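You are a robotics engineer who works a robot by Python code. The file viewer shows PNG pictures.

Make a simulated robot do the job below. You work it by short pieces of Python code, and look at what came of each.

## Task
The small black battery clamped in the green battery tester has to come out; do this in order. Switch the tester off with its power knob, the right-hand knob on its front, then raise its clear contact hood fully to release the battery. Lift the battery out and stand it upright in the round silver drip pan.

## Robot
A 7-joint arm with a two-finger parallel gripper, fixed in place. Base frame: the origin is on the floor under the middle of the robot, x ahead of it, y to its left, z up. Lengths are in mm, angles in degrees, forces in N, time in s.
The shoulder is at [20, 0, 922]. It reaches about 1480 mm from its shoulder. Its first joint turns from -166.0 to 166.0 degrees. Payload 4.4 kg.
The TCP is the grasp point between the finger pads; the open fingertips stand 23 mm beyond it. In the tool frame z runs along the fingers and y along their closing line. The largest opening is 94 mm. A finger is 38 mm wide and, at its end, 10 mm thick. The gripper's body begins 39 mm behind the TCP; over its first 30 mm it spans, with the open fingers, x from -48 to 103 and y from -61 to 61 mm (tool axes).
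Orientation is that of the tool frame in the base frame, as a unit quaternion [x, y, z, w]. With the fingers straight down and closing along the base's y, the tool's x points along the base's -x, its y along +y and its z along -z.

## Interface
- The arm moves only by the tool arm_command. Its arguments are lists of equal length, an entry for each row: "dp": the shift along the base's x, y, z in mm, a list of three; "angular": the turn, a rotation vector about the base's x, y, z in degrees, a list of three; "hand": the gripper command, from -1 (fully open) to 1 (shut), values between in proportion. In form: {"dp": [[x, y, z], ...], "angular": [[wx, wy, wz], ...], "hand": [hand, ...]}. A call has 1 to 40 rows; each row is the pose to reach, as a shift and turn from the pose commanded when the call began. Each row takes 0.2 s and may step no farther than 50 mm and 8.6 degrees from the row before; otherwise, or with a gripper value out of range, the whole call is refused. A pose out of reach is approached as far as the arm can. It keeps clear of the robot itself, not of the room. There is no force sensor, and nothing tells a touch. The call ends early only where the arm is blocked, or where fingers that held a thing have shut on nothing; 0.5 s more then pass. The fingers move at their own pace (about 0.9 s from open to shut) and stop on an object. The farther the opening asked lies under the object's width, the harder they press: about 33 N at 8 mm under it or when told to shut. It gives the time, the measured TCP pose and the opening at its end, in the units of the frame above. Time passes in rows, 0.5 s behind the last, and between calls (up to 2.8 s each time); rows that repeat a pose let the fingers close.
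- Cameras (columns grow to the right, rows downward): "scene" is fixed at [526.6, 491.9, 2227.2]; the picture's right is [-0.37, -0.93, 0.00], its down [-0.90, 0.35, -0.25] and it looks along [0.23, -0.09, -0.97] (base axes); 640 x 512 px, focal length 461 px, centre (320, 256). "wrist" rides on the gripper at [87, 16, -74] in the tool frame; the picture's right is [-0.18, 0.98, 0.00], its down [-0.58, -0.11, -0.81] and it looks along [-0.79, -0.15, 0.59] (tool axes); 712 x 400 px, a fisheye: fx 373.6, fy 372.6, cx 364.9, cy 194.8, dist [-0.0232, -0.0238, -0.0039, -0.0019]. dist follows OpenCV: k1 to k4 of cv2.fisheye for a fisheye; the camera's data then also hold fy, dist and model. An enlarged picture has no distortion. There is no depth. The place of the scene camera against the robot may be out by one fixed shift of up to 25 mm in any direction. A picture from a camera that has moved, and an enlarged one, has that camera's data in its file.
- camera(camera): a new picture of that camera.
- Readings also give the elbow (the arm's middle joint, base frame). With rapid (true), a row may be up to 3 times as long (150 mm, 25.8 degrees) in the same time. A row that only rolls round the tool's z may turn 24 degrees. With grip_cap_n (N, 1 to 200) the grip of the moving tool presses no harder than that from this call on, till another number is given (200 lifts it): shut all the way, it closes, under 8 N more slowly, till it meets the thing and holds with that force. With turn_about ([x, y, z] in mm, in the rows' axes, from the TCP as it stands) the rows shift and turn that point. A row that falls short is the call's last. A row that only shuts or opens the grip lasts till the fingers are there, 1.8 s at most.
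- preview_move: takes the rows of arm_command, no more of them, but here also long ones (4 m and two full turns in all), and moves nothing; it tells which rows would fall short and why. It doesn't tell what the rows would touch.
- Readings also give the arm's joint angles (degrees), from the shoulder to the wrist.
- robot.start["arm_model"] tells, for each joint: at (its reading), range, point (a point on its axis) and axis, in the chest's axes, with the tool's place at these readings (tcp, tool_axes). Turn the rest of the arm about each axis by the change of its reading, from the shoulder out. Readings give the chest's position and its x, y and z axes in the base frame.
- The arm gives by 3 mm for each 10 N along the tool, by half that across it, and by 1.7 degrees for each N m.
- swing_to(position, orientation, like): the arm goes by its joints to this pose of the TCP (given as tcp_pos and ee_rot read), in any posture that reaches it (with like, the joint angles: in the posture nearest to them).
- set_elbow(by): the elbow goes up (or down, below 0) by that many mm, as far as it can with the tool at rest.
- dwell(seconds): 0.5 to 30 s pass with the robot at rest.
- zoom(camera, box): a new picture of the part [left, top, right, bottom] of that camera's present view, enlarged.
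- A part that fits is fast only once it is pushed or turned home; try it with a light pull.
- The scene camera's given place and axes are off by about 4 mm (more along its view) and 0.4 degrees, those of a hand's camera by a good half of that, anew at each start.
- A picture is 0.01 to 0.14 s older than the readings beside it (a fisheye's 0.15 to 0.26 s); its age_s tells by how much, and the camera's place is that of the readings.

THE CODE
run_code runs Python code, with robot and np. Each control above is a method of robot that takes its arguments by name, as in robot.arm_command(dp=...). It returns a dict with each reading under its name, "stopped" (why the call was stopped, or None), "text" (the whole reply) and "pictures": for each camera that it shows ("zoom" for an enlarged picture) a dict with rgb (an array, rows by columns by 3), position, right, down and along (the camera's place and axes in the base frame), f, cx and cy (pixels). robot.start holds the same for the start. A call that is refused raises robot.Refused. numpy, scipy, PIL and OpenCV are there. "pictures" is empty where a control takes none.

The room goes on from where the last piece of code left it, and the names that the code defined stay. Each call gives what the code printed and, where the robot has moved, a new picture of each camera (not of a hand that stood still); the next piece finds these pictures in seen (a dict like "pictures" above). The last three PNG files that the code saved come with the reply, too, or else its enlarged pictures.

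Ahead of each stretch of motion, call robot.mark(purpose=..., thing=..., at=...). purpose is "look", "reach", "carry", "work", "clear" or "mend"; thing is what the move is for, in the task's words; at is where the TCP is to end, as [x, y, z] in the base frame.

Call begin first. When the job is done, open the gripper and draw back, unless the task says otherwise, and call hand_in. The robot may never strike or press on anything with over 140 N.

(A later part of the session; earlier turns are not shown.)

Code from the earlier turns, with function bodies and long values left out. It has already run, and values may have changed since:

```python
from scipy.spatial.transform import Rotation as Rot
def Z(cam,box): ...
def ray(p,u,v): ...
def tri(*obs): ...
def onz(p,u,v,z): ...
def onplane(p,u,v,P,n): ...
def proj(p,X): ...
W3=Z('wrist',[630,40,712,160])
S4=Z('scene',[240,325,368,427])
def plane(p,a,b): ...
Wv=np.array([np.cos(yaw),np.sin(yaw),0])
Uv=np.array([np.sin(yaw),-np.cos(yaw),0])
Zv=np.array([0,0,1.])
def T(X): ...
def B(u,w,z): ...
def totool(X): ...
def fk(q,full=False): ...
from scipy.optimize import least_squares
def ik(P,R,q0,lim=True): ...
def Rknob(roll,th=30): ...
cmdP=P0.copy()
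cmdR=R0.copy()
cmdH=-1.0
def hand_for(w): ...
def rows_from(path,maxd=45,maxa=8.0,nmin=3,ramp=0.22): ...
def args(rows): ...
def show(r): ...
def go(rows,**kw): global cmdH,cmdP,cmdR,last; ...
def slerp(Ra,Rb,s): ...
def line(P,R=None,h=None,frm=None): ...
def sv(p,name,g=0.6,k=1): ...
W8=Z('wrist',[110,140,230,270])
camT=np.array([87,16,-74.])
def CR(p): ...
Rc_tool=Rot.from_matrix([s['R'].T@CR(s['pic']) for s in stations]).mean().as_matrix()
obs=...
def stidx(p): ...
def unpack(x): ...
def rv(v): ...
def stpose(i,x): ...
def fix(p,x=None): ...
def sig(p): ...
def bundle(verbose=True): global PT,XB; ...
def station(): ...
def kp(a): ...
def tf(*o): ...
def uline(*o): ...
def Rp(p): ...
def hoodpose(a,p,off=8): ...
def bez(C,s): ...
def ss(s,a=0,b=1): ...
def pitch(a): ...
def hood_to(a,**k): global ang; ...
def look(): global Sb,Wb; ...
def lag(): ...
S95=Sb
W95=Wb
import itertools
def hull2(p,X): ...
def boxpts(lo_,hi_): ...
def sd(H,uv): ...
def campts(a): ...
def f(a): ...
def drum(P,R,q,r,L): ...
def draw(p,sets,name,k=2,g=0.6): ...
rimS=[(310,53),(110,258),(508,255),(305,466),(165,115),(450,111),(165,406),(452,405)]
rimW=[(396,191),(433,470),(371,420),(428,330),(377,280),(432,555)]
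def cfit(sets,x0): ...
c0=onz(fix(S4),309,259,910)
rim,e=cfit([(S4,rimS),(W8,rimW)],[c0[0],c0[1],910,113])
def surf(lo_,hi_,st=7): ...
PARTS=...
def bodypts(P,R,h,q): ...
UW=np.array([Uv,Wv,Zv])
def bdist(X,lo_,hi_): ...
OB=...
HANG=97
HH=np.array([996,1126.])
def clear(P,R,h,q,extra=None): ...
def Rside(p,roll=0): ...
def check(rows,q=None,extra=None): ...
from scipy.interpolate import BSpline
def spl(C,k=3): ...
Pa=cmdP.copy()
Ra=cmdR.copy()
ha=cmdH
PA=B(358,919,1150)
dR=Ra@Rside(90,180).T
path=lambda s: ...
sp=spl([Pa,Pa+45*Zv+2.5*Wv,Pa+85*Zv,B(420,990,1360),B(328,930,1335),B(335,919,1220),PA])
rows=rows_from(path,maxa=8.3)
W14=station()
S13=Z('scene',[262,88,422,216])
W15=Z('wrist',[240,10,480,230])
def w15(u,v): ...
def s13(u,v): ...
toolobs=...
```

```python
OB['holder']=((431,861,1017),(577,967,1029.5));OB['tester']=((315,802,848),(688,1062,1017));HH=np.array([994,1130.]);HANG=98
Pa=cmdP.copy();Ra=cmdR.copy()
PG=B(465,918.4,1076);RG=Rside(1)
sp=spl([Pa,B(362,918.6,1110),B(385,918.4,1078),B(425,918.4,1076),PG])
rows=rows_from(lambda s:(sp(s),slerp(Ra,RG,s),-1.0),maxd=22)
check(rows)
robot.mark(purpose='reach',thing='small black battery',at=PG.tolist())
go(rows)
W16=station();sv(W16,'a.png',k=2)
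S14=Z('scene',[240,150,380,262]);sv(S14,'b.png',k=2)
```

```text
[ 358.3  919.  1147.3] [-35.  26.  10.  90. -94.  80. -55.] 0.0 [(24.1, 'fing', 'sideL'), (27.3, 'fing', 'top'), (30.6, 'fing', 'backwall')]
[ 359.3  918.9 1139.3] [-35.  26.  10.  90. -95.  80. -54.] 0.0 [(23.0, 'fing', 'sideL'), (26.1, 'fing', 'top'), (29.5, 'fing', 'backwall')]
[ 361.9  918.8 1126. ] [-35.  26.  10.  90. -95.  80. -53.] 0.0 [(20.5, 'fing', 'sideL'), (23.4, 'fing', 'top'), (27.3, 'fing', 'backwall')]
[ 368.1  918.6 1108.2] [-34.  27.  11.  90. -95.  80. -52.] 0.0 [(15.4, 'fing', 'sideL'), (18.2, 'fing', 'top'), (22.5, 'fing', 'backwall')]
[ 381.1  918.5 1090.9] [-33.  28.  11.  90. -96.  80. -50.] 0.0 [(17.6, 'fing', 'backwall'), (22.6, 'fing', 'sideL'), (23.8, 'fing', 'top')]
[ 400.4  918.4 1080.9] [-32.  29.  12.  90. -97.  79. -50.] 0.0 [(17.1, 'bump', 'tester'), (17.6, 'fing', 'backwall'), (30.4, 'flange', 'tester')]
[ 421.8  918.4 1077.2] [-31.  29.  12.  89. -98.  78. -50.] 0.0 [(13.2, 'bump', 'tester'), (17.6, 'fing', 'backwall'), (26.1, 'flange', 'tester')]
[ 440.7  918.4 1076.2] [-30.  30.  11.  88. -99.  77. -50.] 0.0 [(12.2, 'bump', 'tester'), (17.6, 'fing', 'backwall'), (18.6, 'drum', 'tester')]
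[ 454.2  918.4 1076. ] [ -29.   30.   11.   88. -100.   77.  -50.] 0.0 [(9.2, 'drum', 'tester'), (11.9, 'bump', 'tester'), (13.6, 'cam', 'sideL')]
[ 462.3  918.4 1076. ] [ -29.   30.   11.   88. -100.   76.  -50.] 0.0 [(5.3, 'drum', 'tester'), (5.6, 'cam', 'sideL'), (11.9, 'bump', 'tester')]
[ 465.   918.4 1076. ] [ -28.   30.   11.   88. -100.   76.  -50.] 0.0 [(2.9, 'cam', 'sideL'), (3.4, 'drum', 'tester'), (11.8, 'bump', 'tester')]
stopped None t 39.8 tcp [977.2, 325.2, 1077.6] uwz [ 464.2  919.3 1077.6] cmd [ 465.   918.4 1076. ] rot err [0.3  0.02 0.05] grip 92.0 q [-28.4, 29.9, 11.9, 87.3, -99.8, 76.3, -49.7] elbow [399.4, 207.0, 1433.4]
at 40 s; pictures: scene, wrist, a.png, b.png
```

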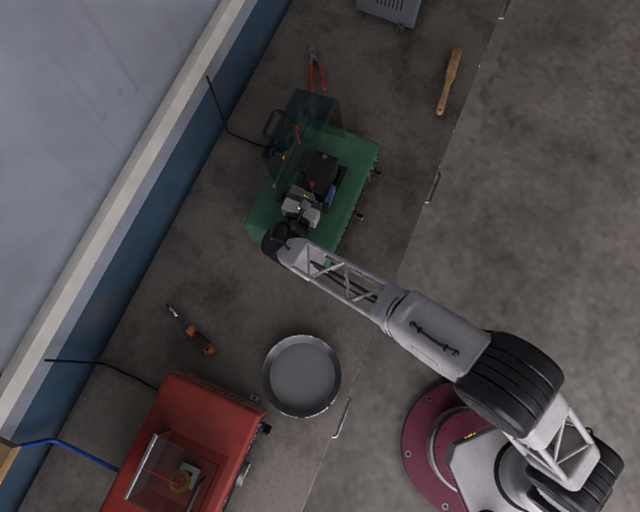

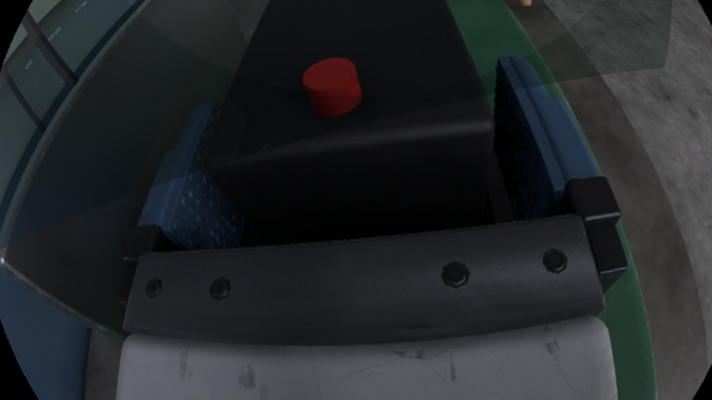

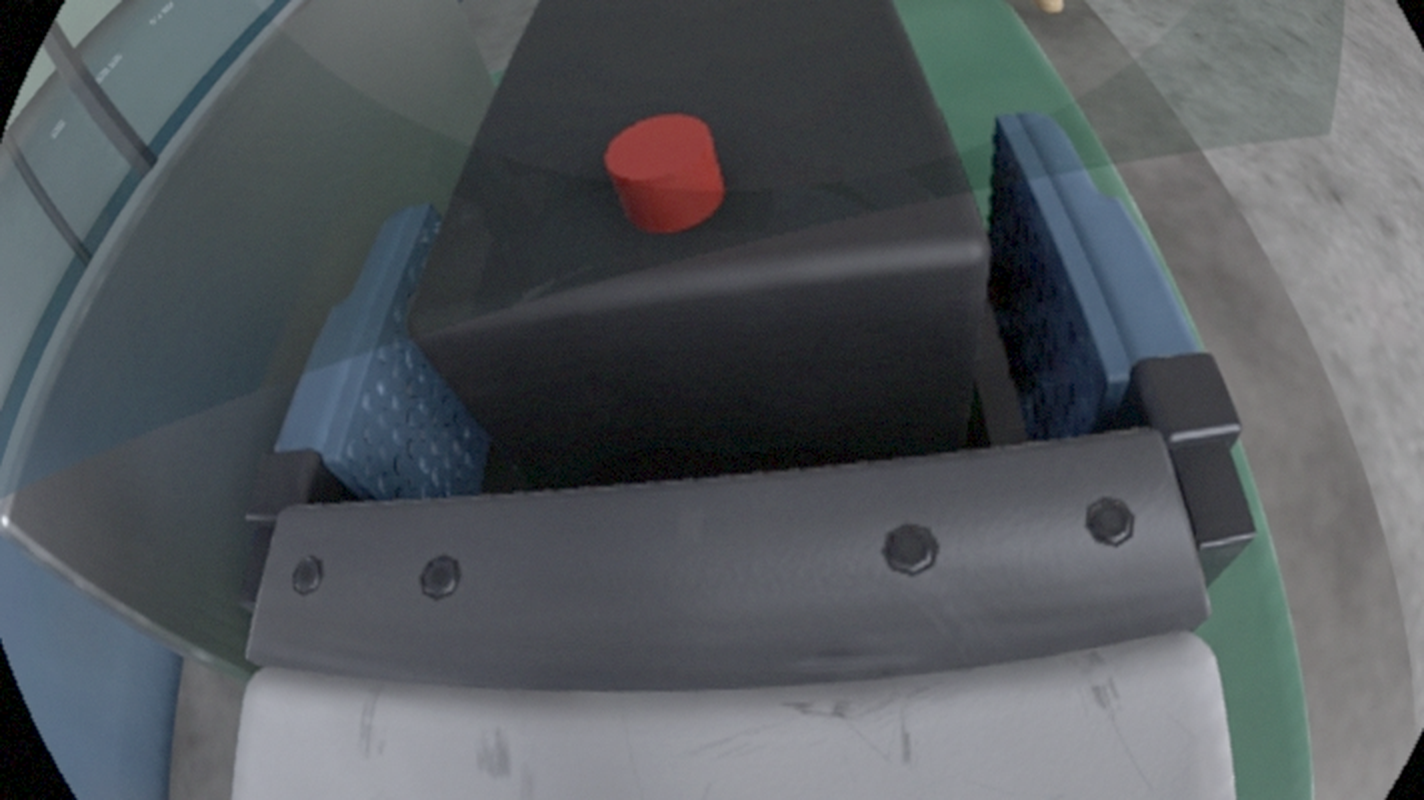

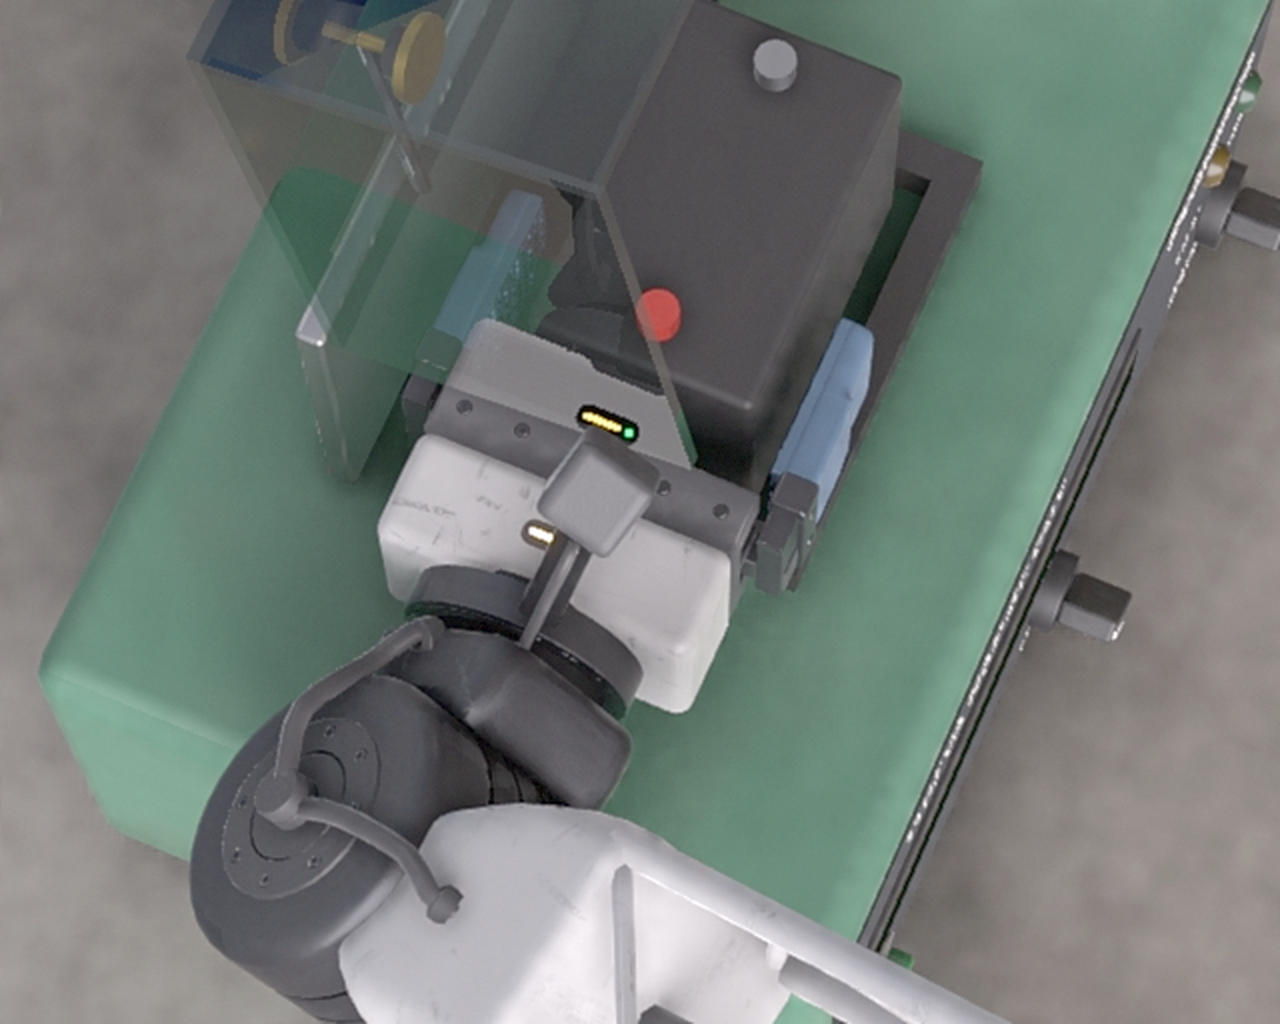

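```python
obs['termR'].append((W16,659/2,148/2));obs['bFL'].append((W16,975/2,250/2))
obs['wallc']=[(W16,1331/2,134/2),w15(886,352),(S14,696/2,466/2)]
toolobs+=[(6,S14,843/2,320/2,(19,46,23)),(6,S14,540/2,199/2,(19,-46,23))]
bundle(False)
P,R=stpose(6,XB)
for k in ('termR','termG','bFL','bBL','wallc','hFL','hFLb'):print(k,T(PT[k]),(R.T@(PT[k]-P)).round(1))
go([(PG,RG,1.0)],grip_cap_n=200)
Wg0=robot.camera(camera='wrist')['pictures']['wrist'];Sg0=Z('scene',[270,140,370,220])
if 63<last['grip_width']<74:
    robot.mark(purpose='carry',thing='small black battery',at=B(330,850,1076).tolist())
    go(rows_from(line(PG+B(-1.5,-4,23)),maxd=10))
Wg1=robot.camera(camera='wrist')['pictures']['wrist'];Sg1=Z('scene',[270,140,370,220])
sv(dict(rgb=np.hstack([Sg0['rgb'],Sg1['rgb']])),'a.png',k=1.2);sv(dict(rgb=np.vstack([Wg0['rgb'],Wg1['rgb']])),'b.png',k=1.5)
```

```text
cost 33.8 scene [-2.86 -8.   -7.37 -0.06  0.02 -0.09] wrist [-2.16  1.16  0.32 -0.07  0.02 -0.12] b 1.17
[[-0.38  0.71  0.19 -0.01  0.03  0.  ]
 [-0.59 -1.77  0.1  -0.08  0.03 -0.05]
 [-0.38  0.14  0.88 -0.03 -0.   -0.13]
 [ 0.63  0.76  0.94  0.03  0.07 -0.2 ]
 [ 0.13 -0.05 -0.86  0.01  0.06 -0.13]
 [-0.15 -0.02  1.44 -0.    0.03  0.1 ]
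 [-0.68  1.76 -1.25  0.16 -0.03 -0.02]]
termR [ 460.1  918.4 1112.7] [37.9  0.7 -3.9]
termG [ 544.   918.1 1111.7] [38.5  1.  80. ]
bFL [ 449.3  885.  1101.2] [ 26.3  34.1 -14.5]
bBL [ 449.5  951.4 1101.2] [ 26.1 -32.3 -14.2]
wallc [ 406.5  885.4 1149.3] [ 73.6  33.6 -58.2]
hFL [ 431.5  861.7 1031.7] [-43.5  57.5 -30.9]
hFLb [ 430.5  861.9 1019.1] [-56.1  57.4 -31.7]
stopped None t 41.1 tcp [976.2, 325.5, 1075.2] uwz [ 463.3  918.8 1075.2] cmd [ 465.   918.4 1076. ] rot err [ 0.04  0.04 -0.35] grip 69.8 q [-28.4, 29.9, 11.9, 87.3, -99.8, 76.5, -49.9] elbow [399.4, 207.0, 1433.4]
stopped None t 42.5 tcp [973.6, 323.0, 1098.2] uwz [ 463.2  915.2 1098.2] cmd [ 463.5  914.4 1099. ] rot err [ 0.21  0.23 -0.1 ] grip 69.7 q [-28.4, 28.7, 11.4, 87.6, -99.3, 76.1, -51.3] elbow [389.4, 196.3, 1445.5]
at 42 s; pictures: scene, wrist, a.png, b.png
```

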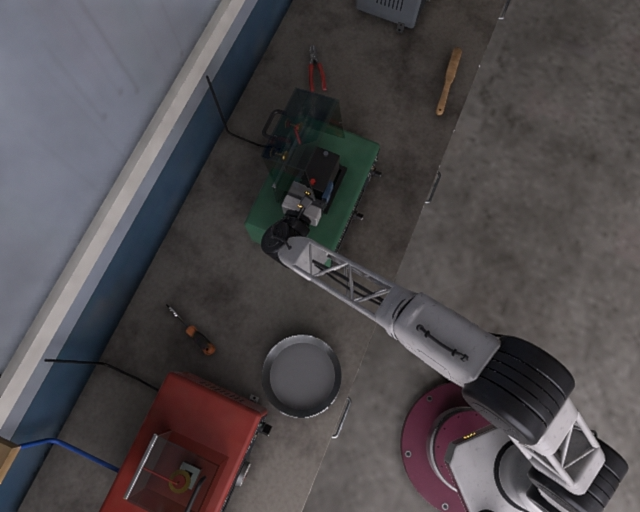

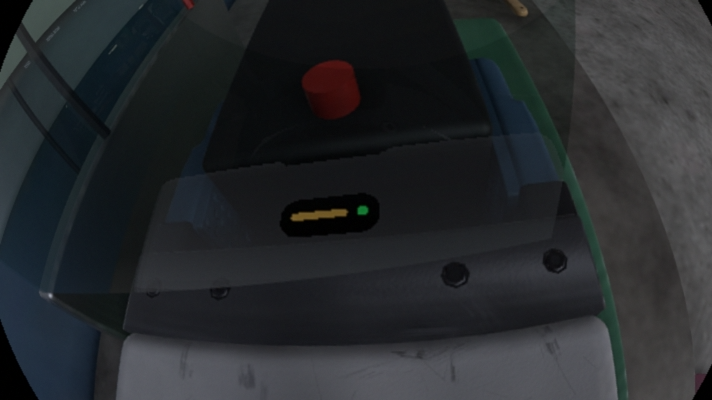

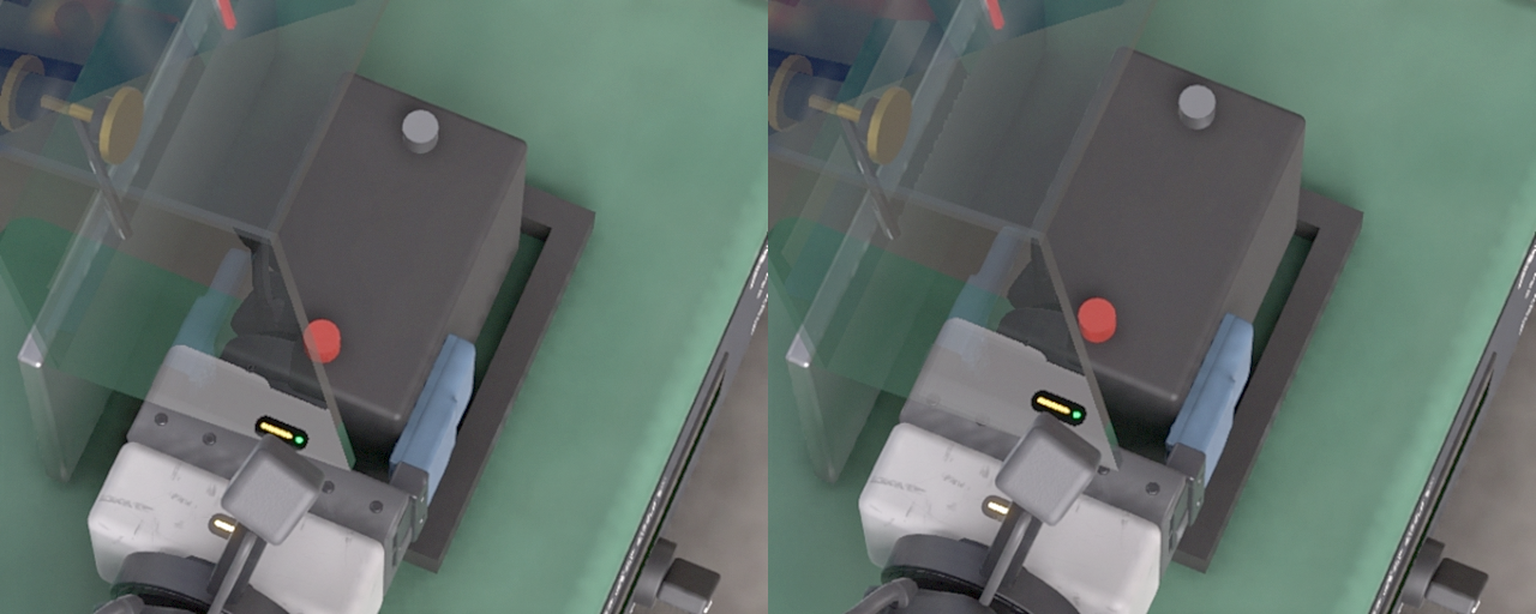

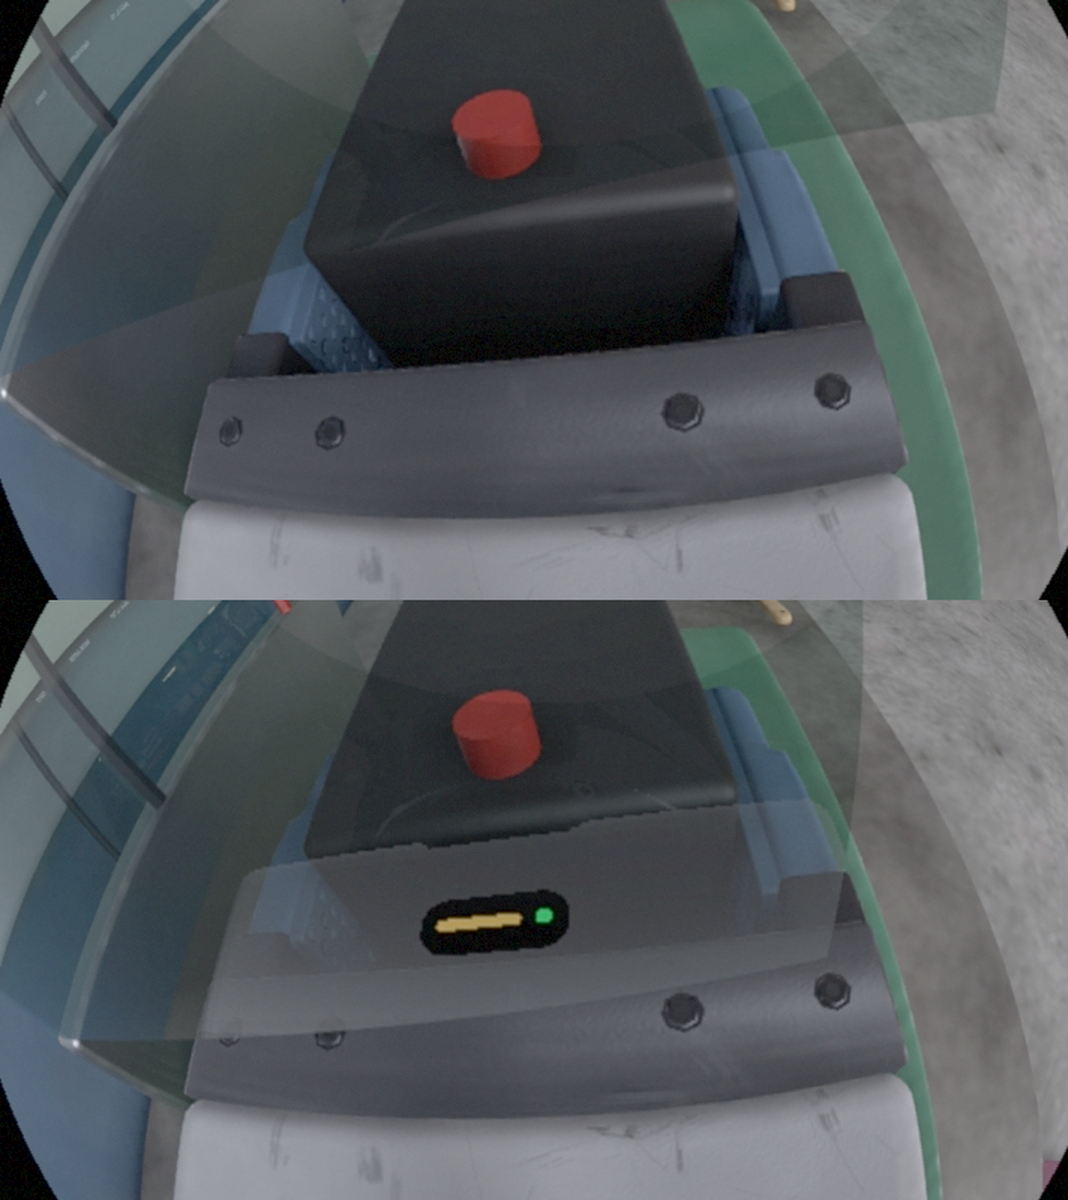

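```python
BAT=(surf((448.5,883.5,1018),(559.5,953.5,1102))@UW-PG)@RG
BAT=np.vstack([BAT]+[(surf((u-6,912.5,1102),(u+6,924.5,1112))@UW-PG)@RG for u in (461,545)])
Pa=cmdP.copy();PS=B(329,848,1075.5)
sp=spl([Pa,B(452,880,1101),B(410,850,1104),B(335,848,1104),B(329,848,1096),PS])
rows=rows_from(lambda s:(sp(s),RG,1.0),maxd=20)
q=check(rows,extra=BAT)
robot.mark(purpose='carry',thing='small black battery',at=PS.tolist())
go(rows)
W17=station();sv(W17,'a.png',k=2)
S15=Z('scene',[250,170,380,274]);sv(S15,'b.png',k=2)
```

```text
[ 462.8  912.3 1099.1] [ -28.   28.   12.   88. -100.   76.  -51.] 0.0 [(5.1, 'cam', 'sideL'), (7.3, 'body', 'sideL'), (8.3, 'rail', 'sideL')]
[ 460.4  906.2 1099.5] [ -28.   28.   12.   89. -100.   76.  -51.] 0.0 [(7.4, 'cam', 'sideL'), (7.8, 'body', 'sideL'), (8.8, 'rail', 'sideL')]
[ 455.7  896.3 1100.1] [ -29.   27.   12.   90. -100.   76.  -50.] 0.0 [(9.4, 'body', 'sideL'), (9.7, 'rail', 'sideL'), (12.2, 'cam', 'sideL')]
[ 447.2  883.6 1101. ] [ -29.   26.   12.   91. -100.   77.  -50.] 0.0 [(10.7, 'rail', 'sideL'), (13.5, 'batt', 'holder'), (15.5, 'body', 'sideL')]
[ 434.   870.6 1102. ] [ -29.   24.   13.   93. -100.   77.  -49.] 0.0 [(14.5, 'batt', 'holder'), (15.6, 'rail', 'sideL'), (16.1, 'batt', 'sideL')]
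[ 417.9  861.1 1102.9] [-30.  23.  13.  95. -99.  78. -48.] 0.0 [(14.7, 'batt', 'sideL'), (15.4, 'batt', 'holder'), (25.3, 'fing', 'sideL')]
[ 400.3  854.8 1103.5] [-31.  22.  13.  96. -99.  79. -48.] 0.0 [(15.0, 'batt', 'sideL'), (16.0, 'batt', 'holder'), (28.1, 'fing', 'sideL')]
[ 381.9  851.  1103.7] [-32.  22.  13.  96. -98.  80. -48.] 0.0 [(15.3, 'batt', 'sideL'), (16.2, 'batt', 'holder'), (28.7, 'batt', 'tester')]
[ 363.3  849.  1103.4] [-34.  21.  14.  97. -97.  81. -48.] 0.0 [(15.9, 'batt', 'holder'), (15.9, 'batt', 'sideL'), (28.4, 'batt', 'tester')]
[ 344.8  848.3 1101.8] [-35.  21.  14.  98. -96.  82. -47.] 0.0 [(14.3, 'batt', 'holder'), (17.5, 'batt', 'sideL'), (26.8, 'batt', 'tester')]
[ 331.8  848.  1094.9] [-36.  21.  14.  98. -96.  82. -47.] 0.0 [(8.8, 'batt', 'holder'), (19.9, 'batt', 'tester'), (24.5, 'batt', 'sideL')]
[ 329.3  848.  1084.3] [-36.  21.  14.  98. -96.  83. -46.] 0.0 [(7.2, 'batt', 'holder'), (9.3, 'batt', 'tester'), (35.0, 'batt', 'sideL')]
[ 329.   848.  1077.7] [-36.  22.  15.  98. -96.  83. -46.] 0.0 [(2.7, 'batt', 'tester'), (7.5, 'batt', 'holder'), (37.4, 'bump', 'tester')]
[ 329.   848.  1075.5] [-36.  22.  15.  98. -96.  83. -45.] 0.0 [(0.5, 'batt', 'tester'), (7.5, 'batt', 'holder'), (36.6, 'bump', 'tester')]
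stopped None t 45.5 tcp [831.1, 371.9, 1075.5] uwz [ 327.7  849.5 1075.5] cmd [ 329.   848.  1075.5] rot err [0.1  0.18 0.01] grip 69.7 q [-35.9, 21.3, 15.4, 97.4, -95.6, 82.6, -45.6] elbow [315.2, 214.3, 1480.5]
at 46 s; pictures: scene, wrist, a.png, b.png
```

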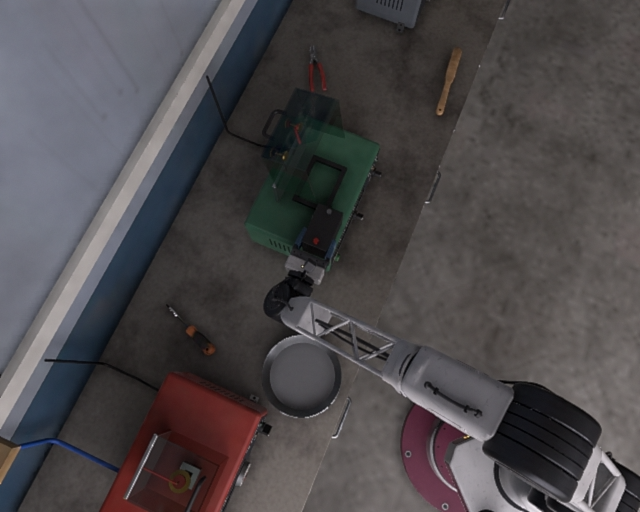

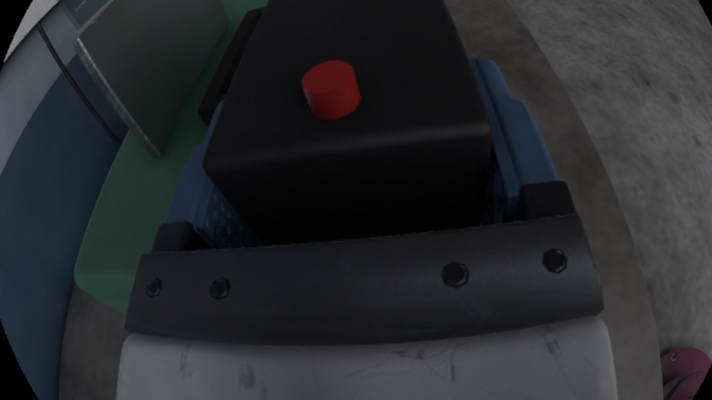

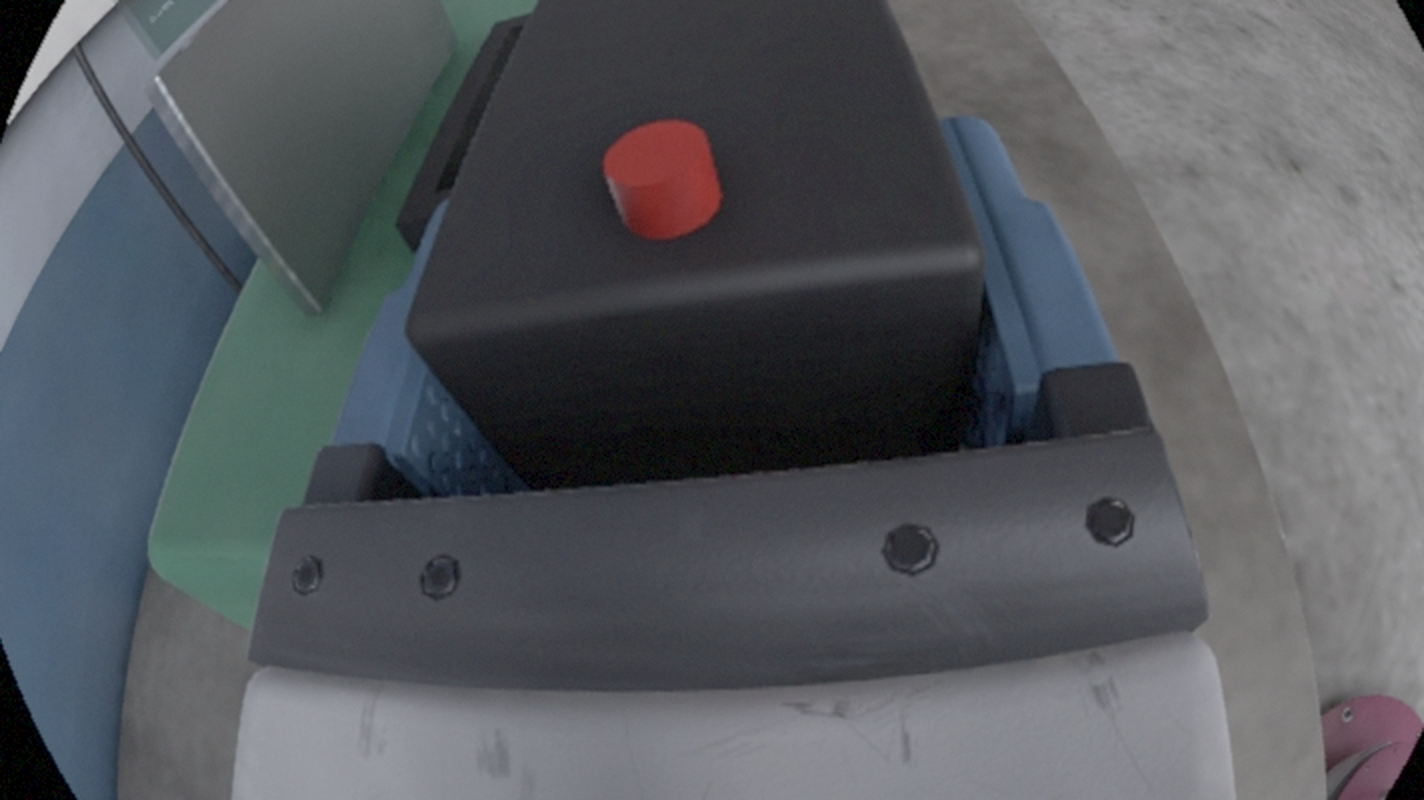

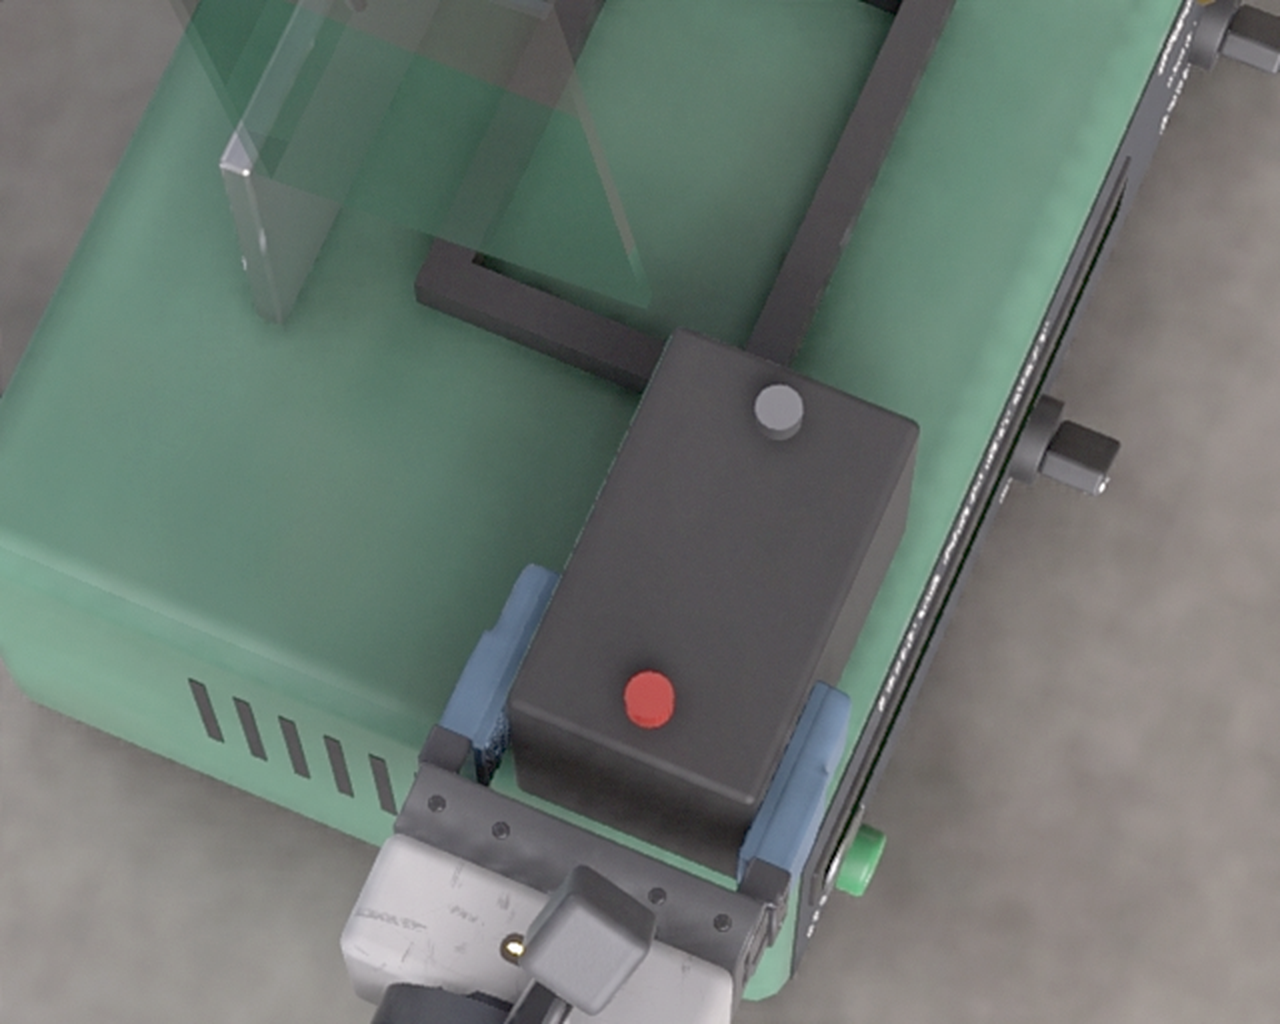

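```python
OB['bat']=((312.5,813,1018),(423.5,883,1102));OB['t1']=((318,842,1102),(331,854,1113));OB['t2']=((402,842,1102),(415,854,1113))
h=hand_for(88)
PT_=B(368.5,848,1083);RT=Rside(90)
sp=spl([PS,B(328,848,1089),B(350,848,1104),B(368.5,848,1096),PT_])
rows=rows_from(lambda s:(sp(s),Rside(1+89*s),h),maxd=20)
q=np.array(last['joint angles']);mn=99
for P,R,hh in rows:
    q,e=ik(P,R,q);c=clear(P,R,hh,q);mn=min(mn,c[0][0]);print(T(P),q.round(0),c)
pv=robot.preview_move(**args(rows))['text'];print(pv,mn)
if mn>5 and 'every row' in pv:
    robot.mark(purpose='reach',thing='small black battery',at=PT_.tolist())
    go([(PS,RG,h)]+rows)
    W18=station();sv(W18,'a.png',k=2)
    S16=Z('scene',[250,150,380,254]);sv(S16,'b.png',k=2)
```

```text
[ 329.   848.  1076.3] [-36.  21.  15.  97. -95.  82. -46.] [(9.0, 'fing', 'bat'), (21.7, 'rail', 'bat'), (27.2, 'rail', 't1')]
[ 329.   848.  1078.6] [-36.  21.  15.  97. -93.  80. -47.] [(9.0, 'fing', 'bat'), (20.9, 'rail', 'bat'), (25.8, 'rail', 't1')]
[ 329.6  848.  1082.2] [-36.  20.  14.  97. -90.  77. -49.] [(9.0, 'fing', 'bat'), (19.1, 'rail', 'bat'), (22.9, 'rail', 't1')]
[ 331.3  848.  1086.7] [-35.  20.  13.  97. -84.  73. -52.] [(9.0, 'fing', 'bat'), (16.8, 'rail', 'bat'), (19.5, 'rail', 't1')]
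[ 334.7  848.  1091.1] [-35.  19.  12.  97. -78.  68. -57.] [(9.0, 'fing', 'bat'), (14.5, 'rail', 'bat'), (15.4, 'rail', 't1')]
[ 339.   848.  1094.5] [-34.  19.  11.  96. -70.  64. -62.] [(9.0, 'fing', 'bat'), (11.6, 'rail', 't1'), (12.7, 'rail', 'bat')]
[ 344.   848.  1096.9] [-32.  19.  10.  96. -62.  61. -68.] [(8.6, 'rail', 't1'), (9.0, 'fing', 'bat'), (11.5, 'rail', 'bat')]
[ 349.1  848.  1098.2] [-31.  19.   9.  95. -53.  58. -74.] [(6.7, 'rail', 't1'), (9.0, 'fing', 'bat'), (10.9, 'rail', 'bat')]
[ 354.2  848.  1098.6] [-30.  19.   8.  94. -44.  56. -81.] [(6.0, 'rail', 't1'), (9.0, 'fing', 'bat'), (12.4, 'rail', 'bat')]
[ 358.8  848.  1097.9] [-28.  19.   7.  93. -34.  56. -88.] [(6.2, 'rail', 't1'), (9.0, 'fing', 'bat'), (14.8, 'bump', 't1')]
[ 362.8  848.  1096. ] [-26.  20.   6.  92. -25.  56. -96.] [(9.0, 'fing', 'bat'), (9.6, 'rail', 't1'), (15.8, 'bump', 't1')]
[ 365.9  848.  1092.9] [ -25.   21.    6.   92.  -16.   58. -102.] [(9.0, 'fing', 'bat'), (11.2, 'rail', 't1'), (17.0, 'bump', 't1')]
[ 367.6  848.  1089.2] [ -24.   22.    6.   91.   -9.   59. -107.] [(9.0, 'fing', 'bat'), (12.4, 'rail', 't1'), (16.4, 'flange', 'sideL')]
[ 368.3  848.  1086. ] [ -23.   22.    6.   90.   -4.   61. -111.] [(9.0, 'fing', 'bat'), (9.1, 'flange', 'sideL'), (13.4, 'body', 'sideL')]
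[ 368.5  848.  1083.8] [ -22.   22.    5.   90.   -1.   62. -112.] [(5.7, 'flange', 'sideL'), (9.0, 'fing', 'bat'), (10.5, 'body', 'sideL')]
[ 368.5  848.  1083. ] [ -22.   23.    5.   90.   -0.   62. -113.] [(5.0, 'flange', 'sideL'), (9.0, 'fing', 'bat'), (9.5, 'body', 'sideL')]
every row is in reach 5.0
at 46 s; pictures: scene, wrist
```

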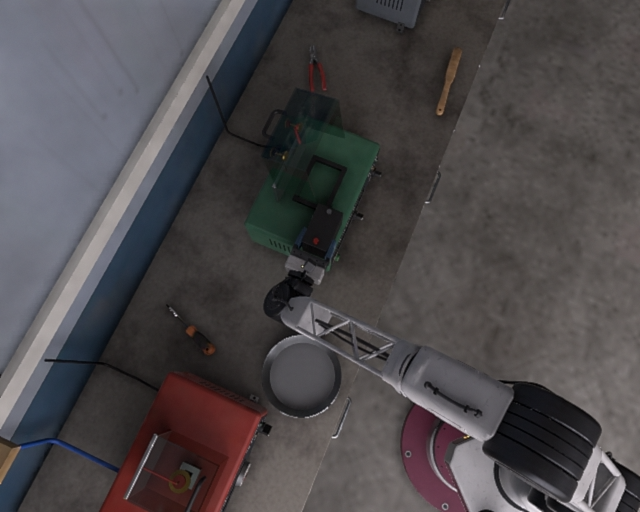

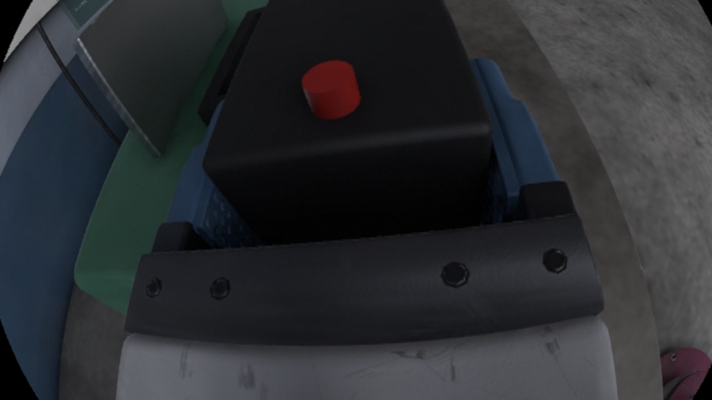

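```python
PT_=B(367,848,1087);RT=Rside(82)
sp=spl([PS,B(327,848,1091),B(346,848,1109),B(365,848,1101),PT_])
rows=rows_from(lambda s:(sp(s),Rside(1+81*s),h),maxd=20)
q=np.array(last['joint angles']);mn=99
for P,R,hh in rows:
    q,e=ik(P,R,q);c=clear(P,R,hh,q);mn=min(mn,c[0][0])
print(mn,c)
if mn>5:
    robot.mark(purpose='reach',thing='small black battery',at=PT_.tolist())
    go([(PS,RG,h)]+rows)
    W18=station();sv(W18,'a.png',k=2)
    S16=Z('scene',[250,150,380,254]);sv(S16,'b.png',k=2)
```

```text
9.0 [(9.0, 'fing', 'bat'), (10.2, 'rail', 't1'), (15.7, 'bump', 't1')]
stopped None t 49.4 tcp [858.1, 343.9, 1087.3] uwz [ 366.6  848.7 1087.3] cmd [ 367.  848. 1087.] rot err [0.08 0.03 0.01] grip 88.0 q [-23.7, 21.4, 6.1, 90.7, -8.6, 59.1, -107.3] elbow [316.7, 131.8, 1512.3]
at 49 s; pictures: scene, wrist, a.png, b.png
```

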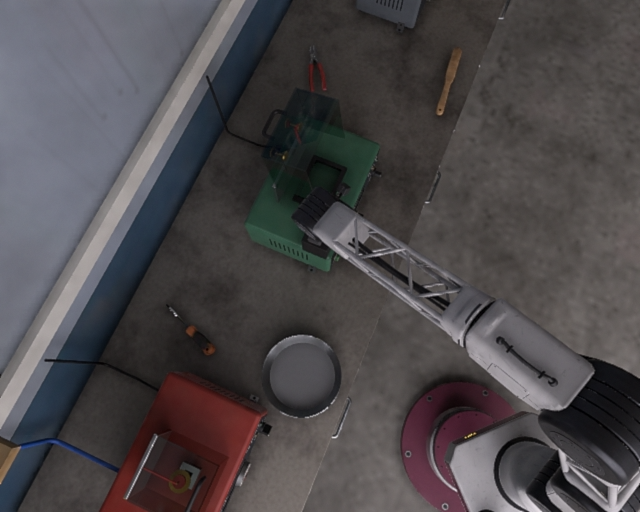

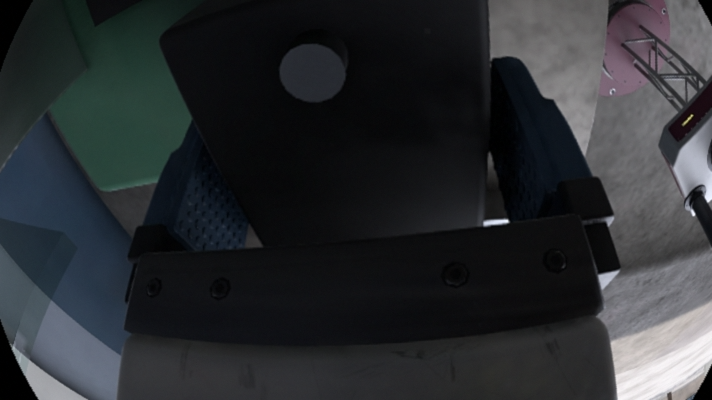

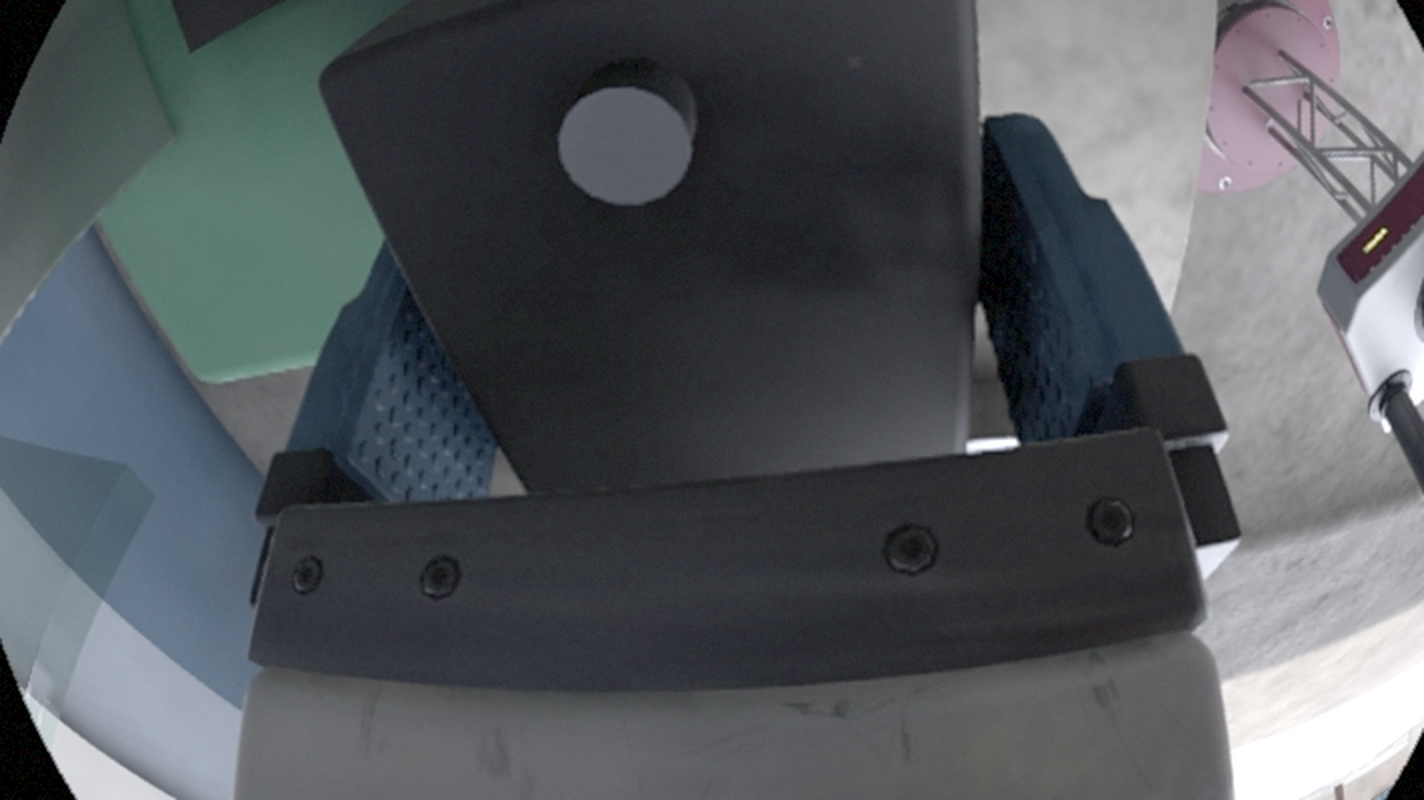

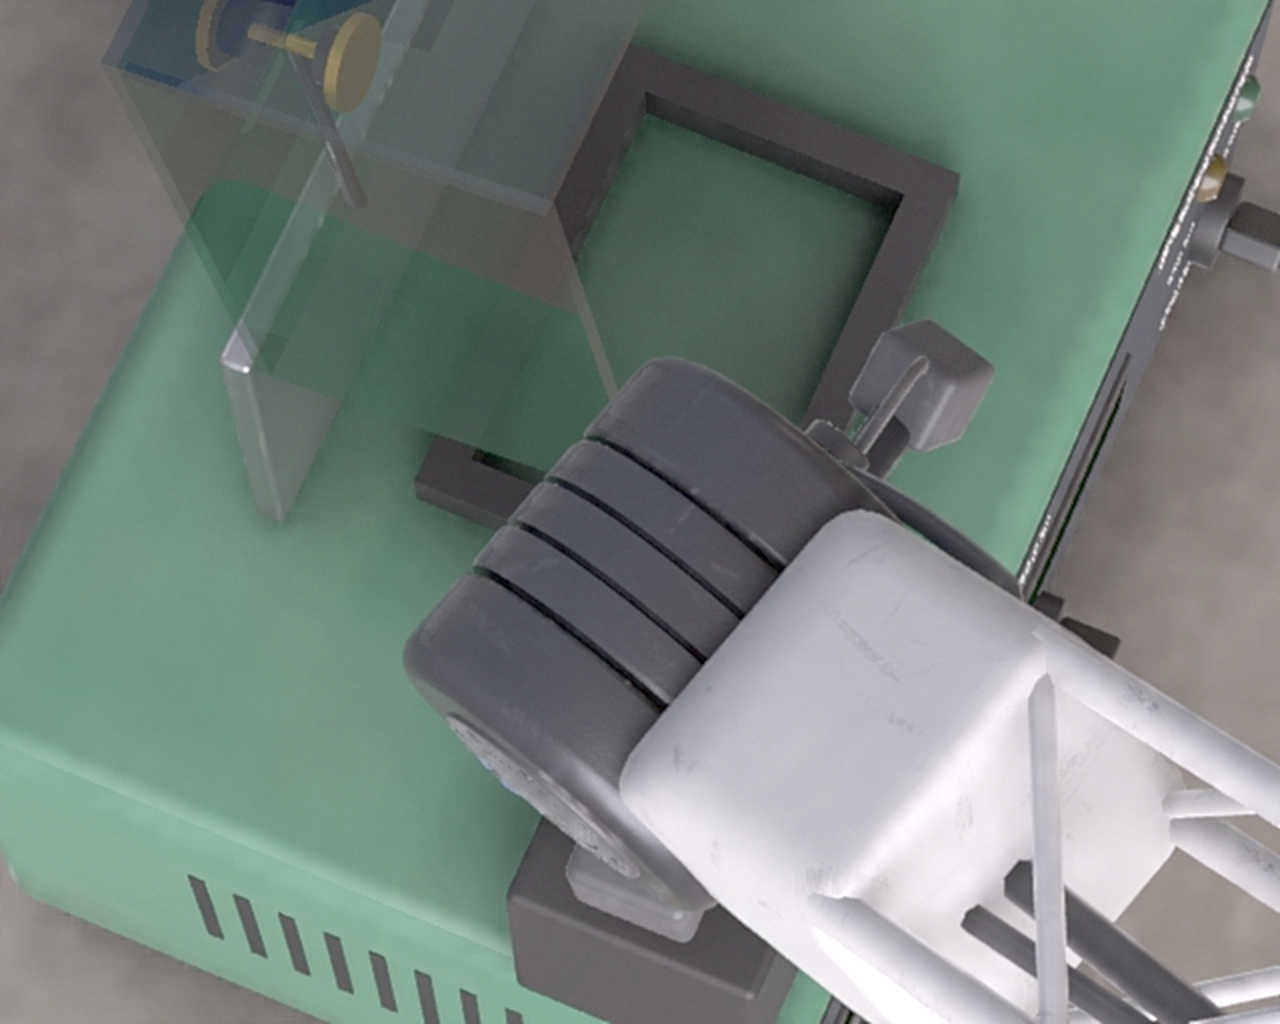

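```python
rim,e=cfit([(S4,rimS),(W8,rimW)],list(rim));print('rim',rim,T(rim[:3]),e)
for k in ('bat','t1','t2'):OB.pop(k,None)
BAT2=(surf((312.5,813,1018),(423.5,883,1102))@UW-PT_)@RT
print('red device corner',T(onz(fix(S4),137,430,1010)))
OB['red']=((-520,790,848),(-115,1080,1150))
pc=T(rim[:3]);PE=B(pc[0]-1,pc[1],945)
sp=spl([PT_,B(365,846,1122),B(290,828,1135),B(90,775,1105),B(pc[0]-1,pc[1],1040),PE])
rows=rows_from(lambda s:(sp(s),RT,1.0),maxd=36)
q=np.array(last['joint angles']);cl=[]
for P,R,hh in rows:
    q,e=ik(P,R,q);c=clear(P,R,hand_for(70),q,BAT2);cl.append(c[0][0]);print(T(P),c[:2])
pv=robot.preview_move(**args(rows))['text'];print(pv)
if min(cl[1:])>8 and 'every row' in pv:
    go([(PT_,RT,1.0)])
    if 66<last['grip_width']<73:
        robot.mark(purpose='carry',thing='small black battery',at=B(pc[0]-1,pc[1],919).tolist())
        go(rows)
        W19=station();sv(W19,'a.png',k=2)
        S17=Z('scene',[230,320,380,440]);sv(S17,'b.png',k=2)
```

```text
rim [537.6 530.5 909.1 110.1] [  7.7 755.2 909.1] [ 0.   1.   1.3  0.6 -1.9 -0.3 -0.9 -1.2  0.5  0.4 -0.3 -0.2  0.7  0.1]
red device corner [-101.6  796.8 1010. ]
[ 366.6  847.7 1091.3] [(5.3, 'batt', 'tester'), (7.9, 'batt', 'holder')]
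[ 362.5  846.2 1103.4] [(12.9, 'batt', 'holder'), (17.4, 'batt', 'tester')]
[ 347.3  842.  1117.5] [(15.3, 'batt', 'sideL'), (31.5, 'batt', 'tester')]
[ 319.2  834.8 1125.4] [(34.3, 'batt', 'sideL'), (39.4, 'batt', 'tester')]
[ 285.2  826.2 1127. ] [(41.0, 'batt', 'tester'), (68.7, 'batt', 'sideL')]
[ 251.1  817.4 1125.4] [(40.1, 'batt', 'tester'), (97.7, 'fing', 'tester')]
[ 217.2  808.6 1121.8] [(54.7, 'batt', 'tester'), (113.7, 'fing', 'tester')]
[ 183.5  799.8 1116.4] [(80.9, 'batt', 'tester'), (135.2, 'fing', 'tester')]
[ 150.2  791.2 1109. ] [(110.7, 'batt', 'tester'), (130.9, 'batt', 'pan')]
[ 117.4  782.7 1099.2] [(121.1, 'batt', 'pan'), (141.7, 'batt', 'tester')]
[  85.6  774.6 1086.5] [(108.4, 'batt', 'pan'), (142.0, 'bump', 'red')]
[  56.1  767.2 1068.8] [(90.7, 'batt', 'pan'), (112.0, 'bump', 'red')]
[  32.1  761.3 1044. ] [(68.7, 'batt', 'pan'), (83.2, 'drum', 'red')]
[  16.4  757.5 1012.9] [(49.3, 'batt', 'pan'), (58.9, 'drum', 'red')]
[  9.4 755.8 983.6] [(42.2, 'batt', 'pan'), (46.5, 'drum', 'red')]
[  7.2 755.3 962.2] [(39.9, 'batt', 'pan'), (42.4, 'drum', 'red')]
[  6.7 755.2 949.3] [(30.3, 'batt', 'bench'), (37.1, 'batt', 'pan')]
[  6.7 755.2 945. ] [(26.0, 'batt', 'bench'), (36.0, 'batt', 'pan')]
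every row is in reach
stopped None t 50.6 tcp [858.1, 344.0, 1087.4] uwz [ 366.5  848.7 1087.4] cmd [ 367.  848. 1087.] rot err [0.08 0.03 0.01] grip 70.0 q [-23.8, 21.4, 6.1, 90.7, -8.6, 59.1, -107.2] elbow [316.7, 131.8, 1512.3]
stopped None t 54.6 tcp [537.2, 531.7, 946.4] uwz [  6.5 755.8 946.4] cmd [  6.7 755.2 945. ] rot err [0.08 0.03 0.01] grip 69.9 q [-47.7, 13.9, 11.8, 110.0, -11.1, 45.1, -79.6] elbow [202.0, 197.6, 1532.8]
at 55 s; pictures: scene, wrist, a.png, b.png
```

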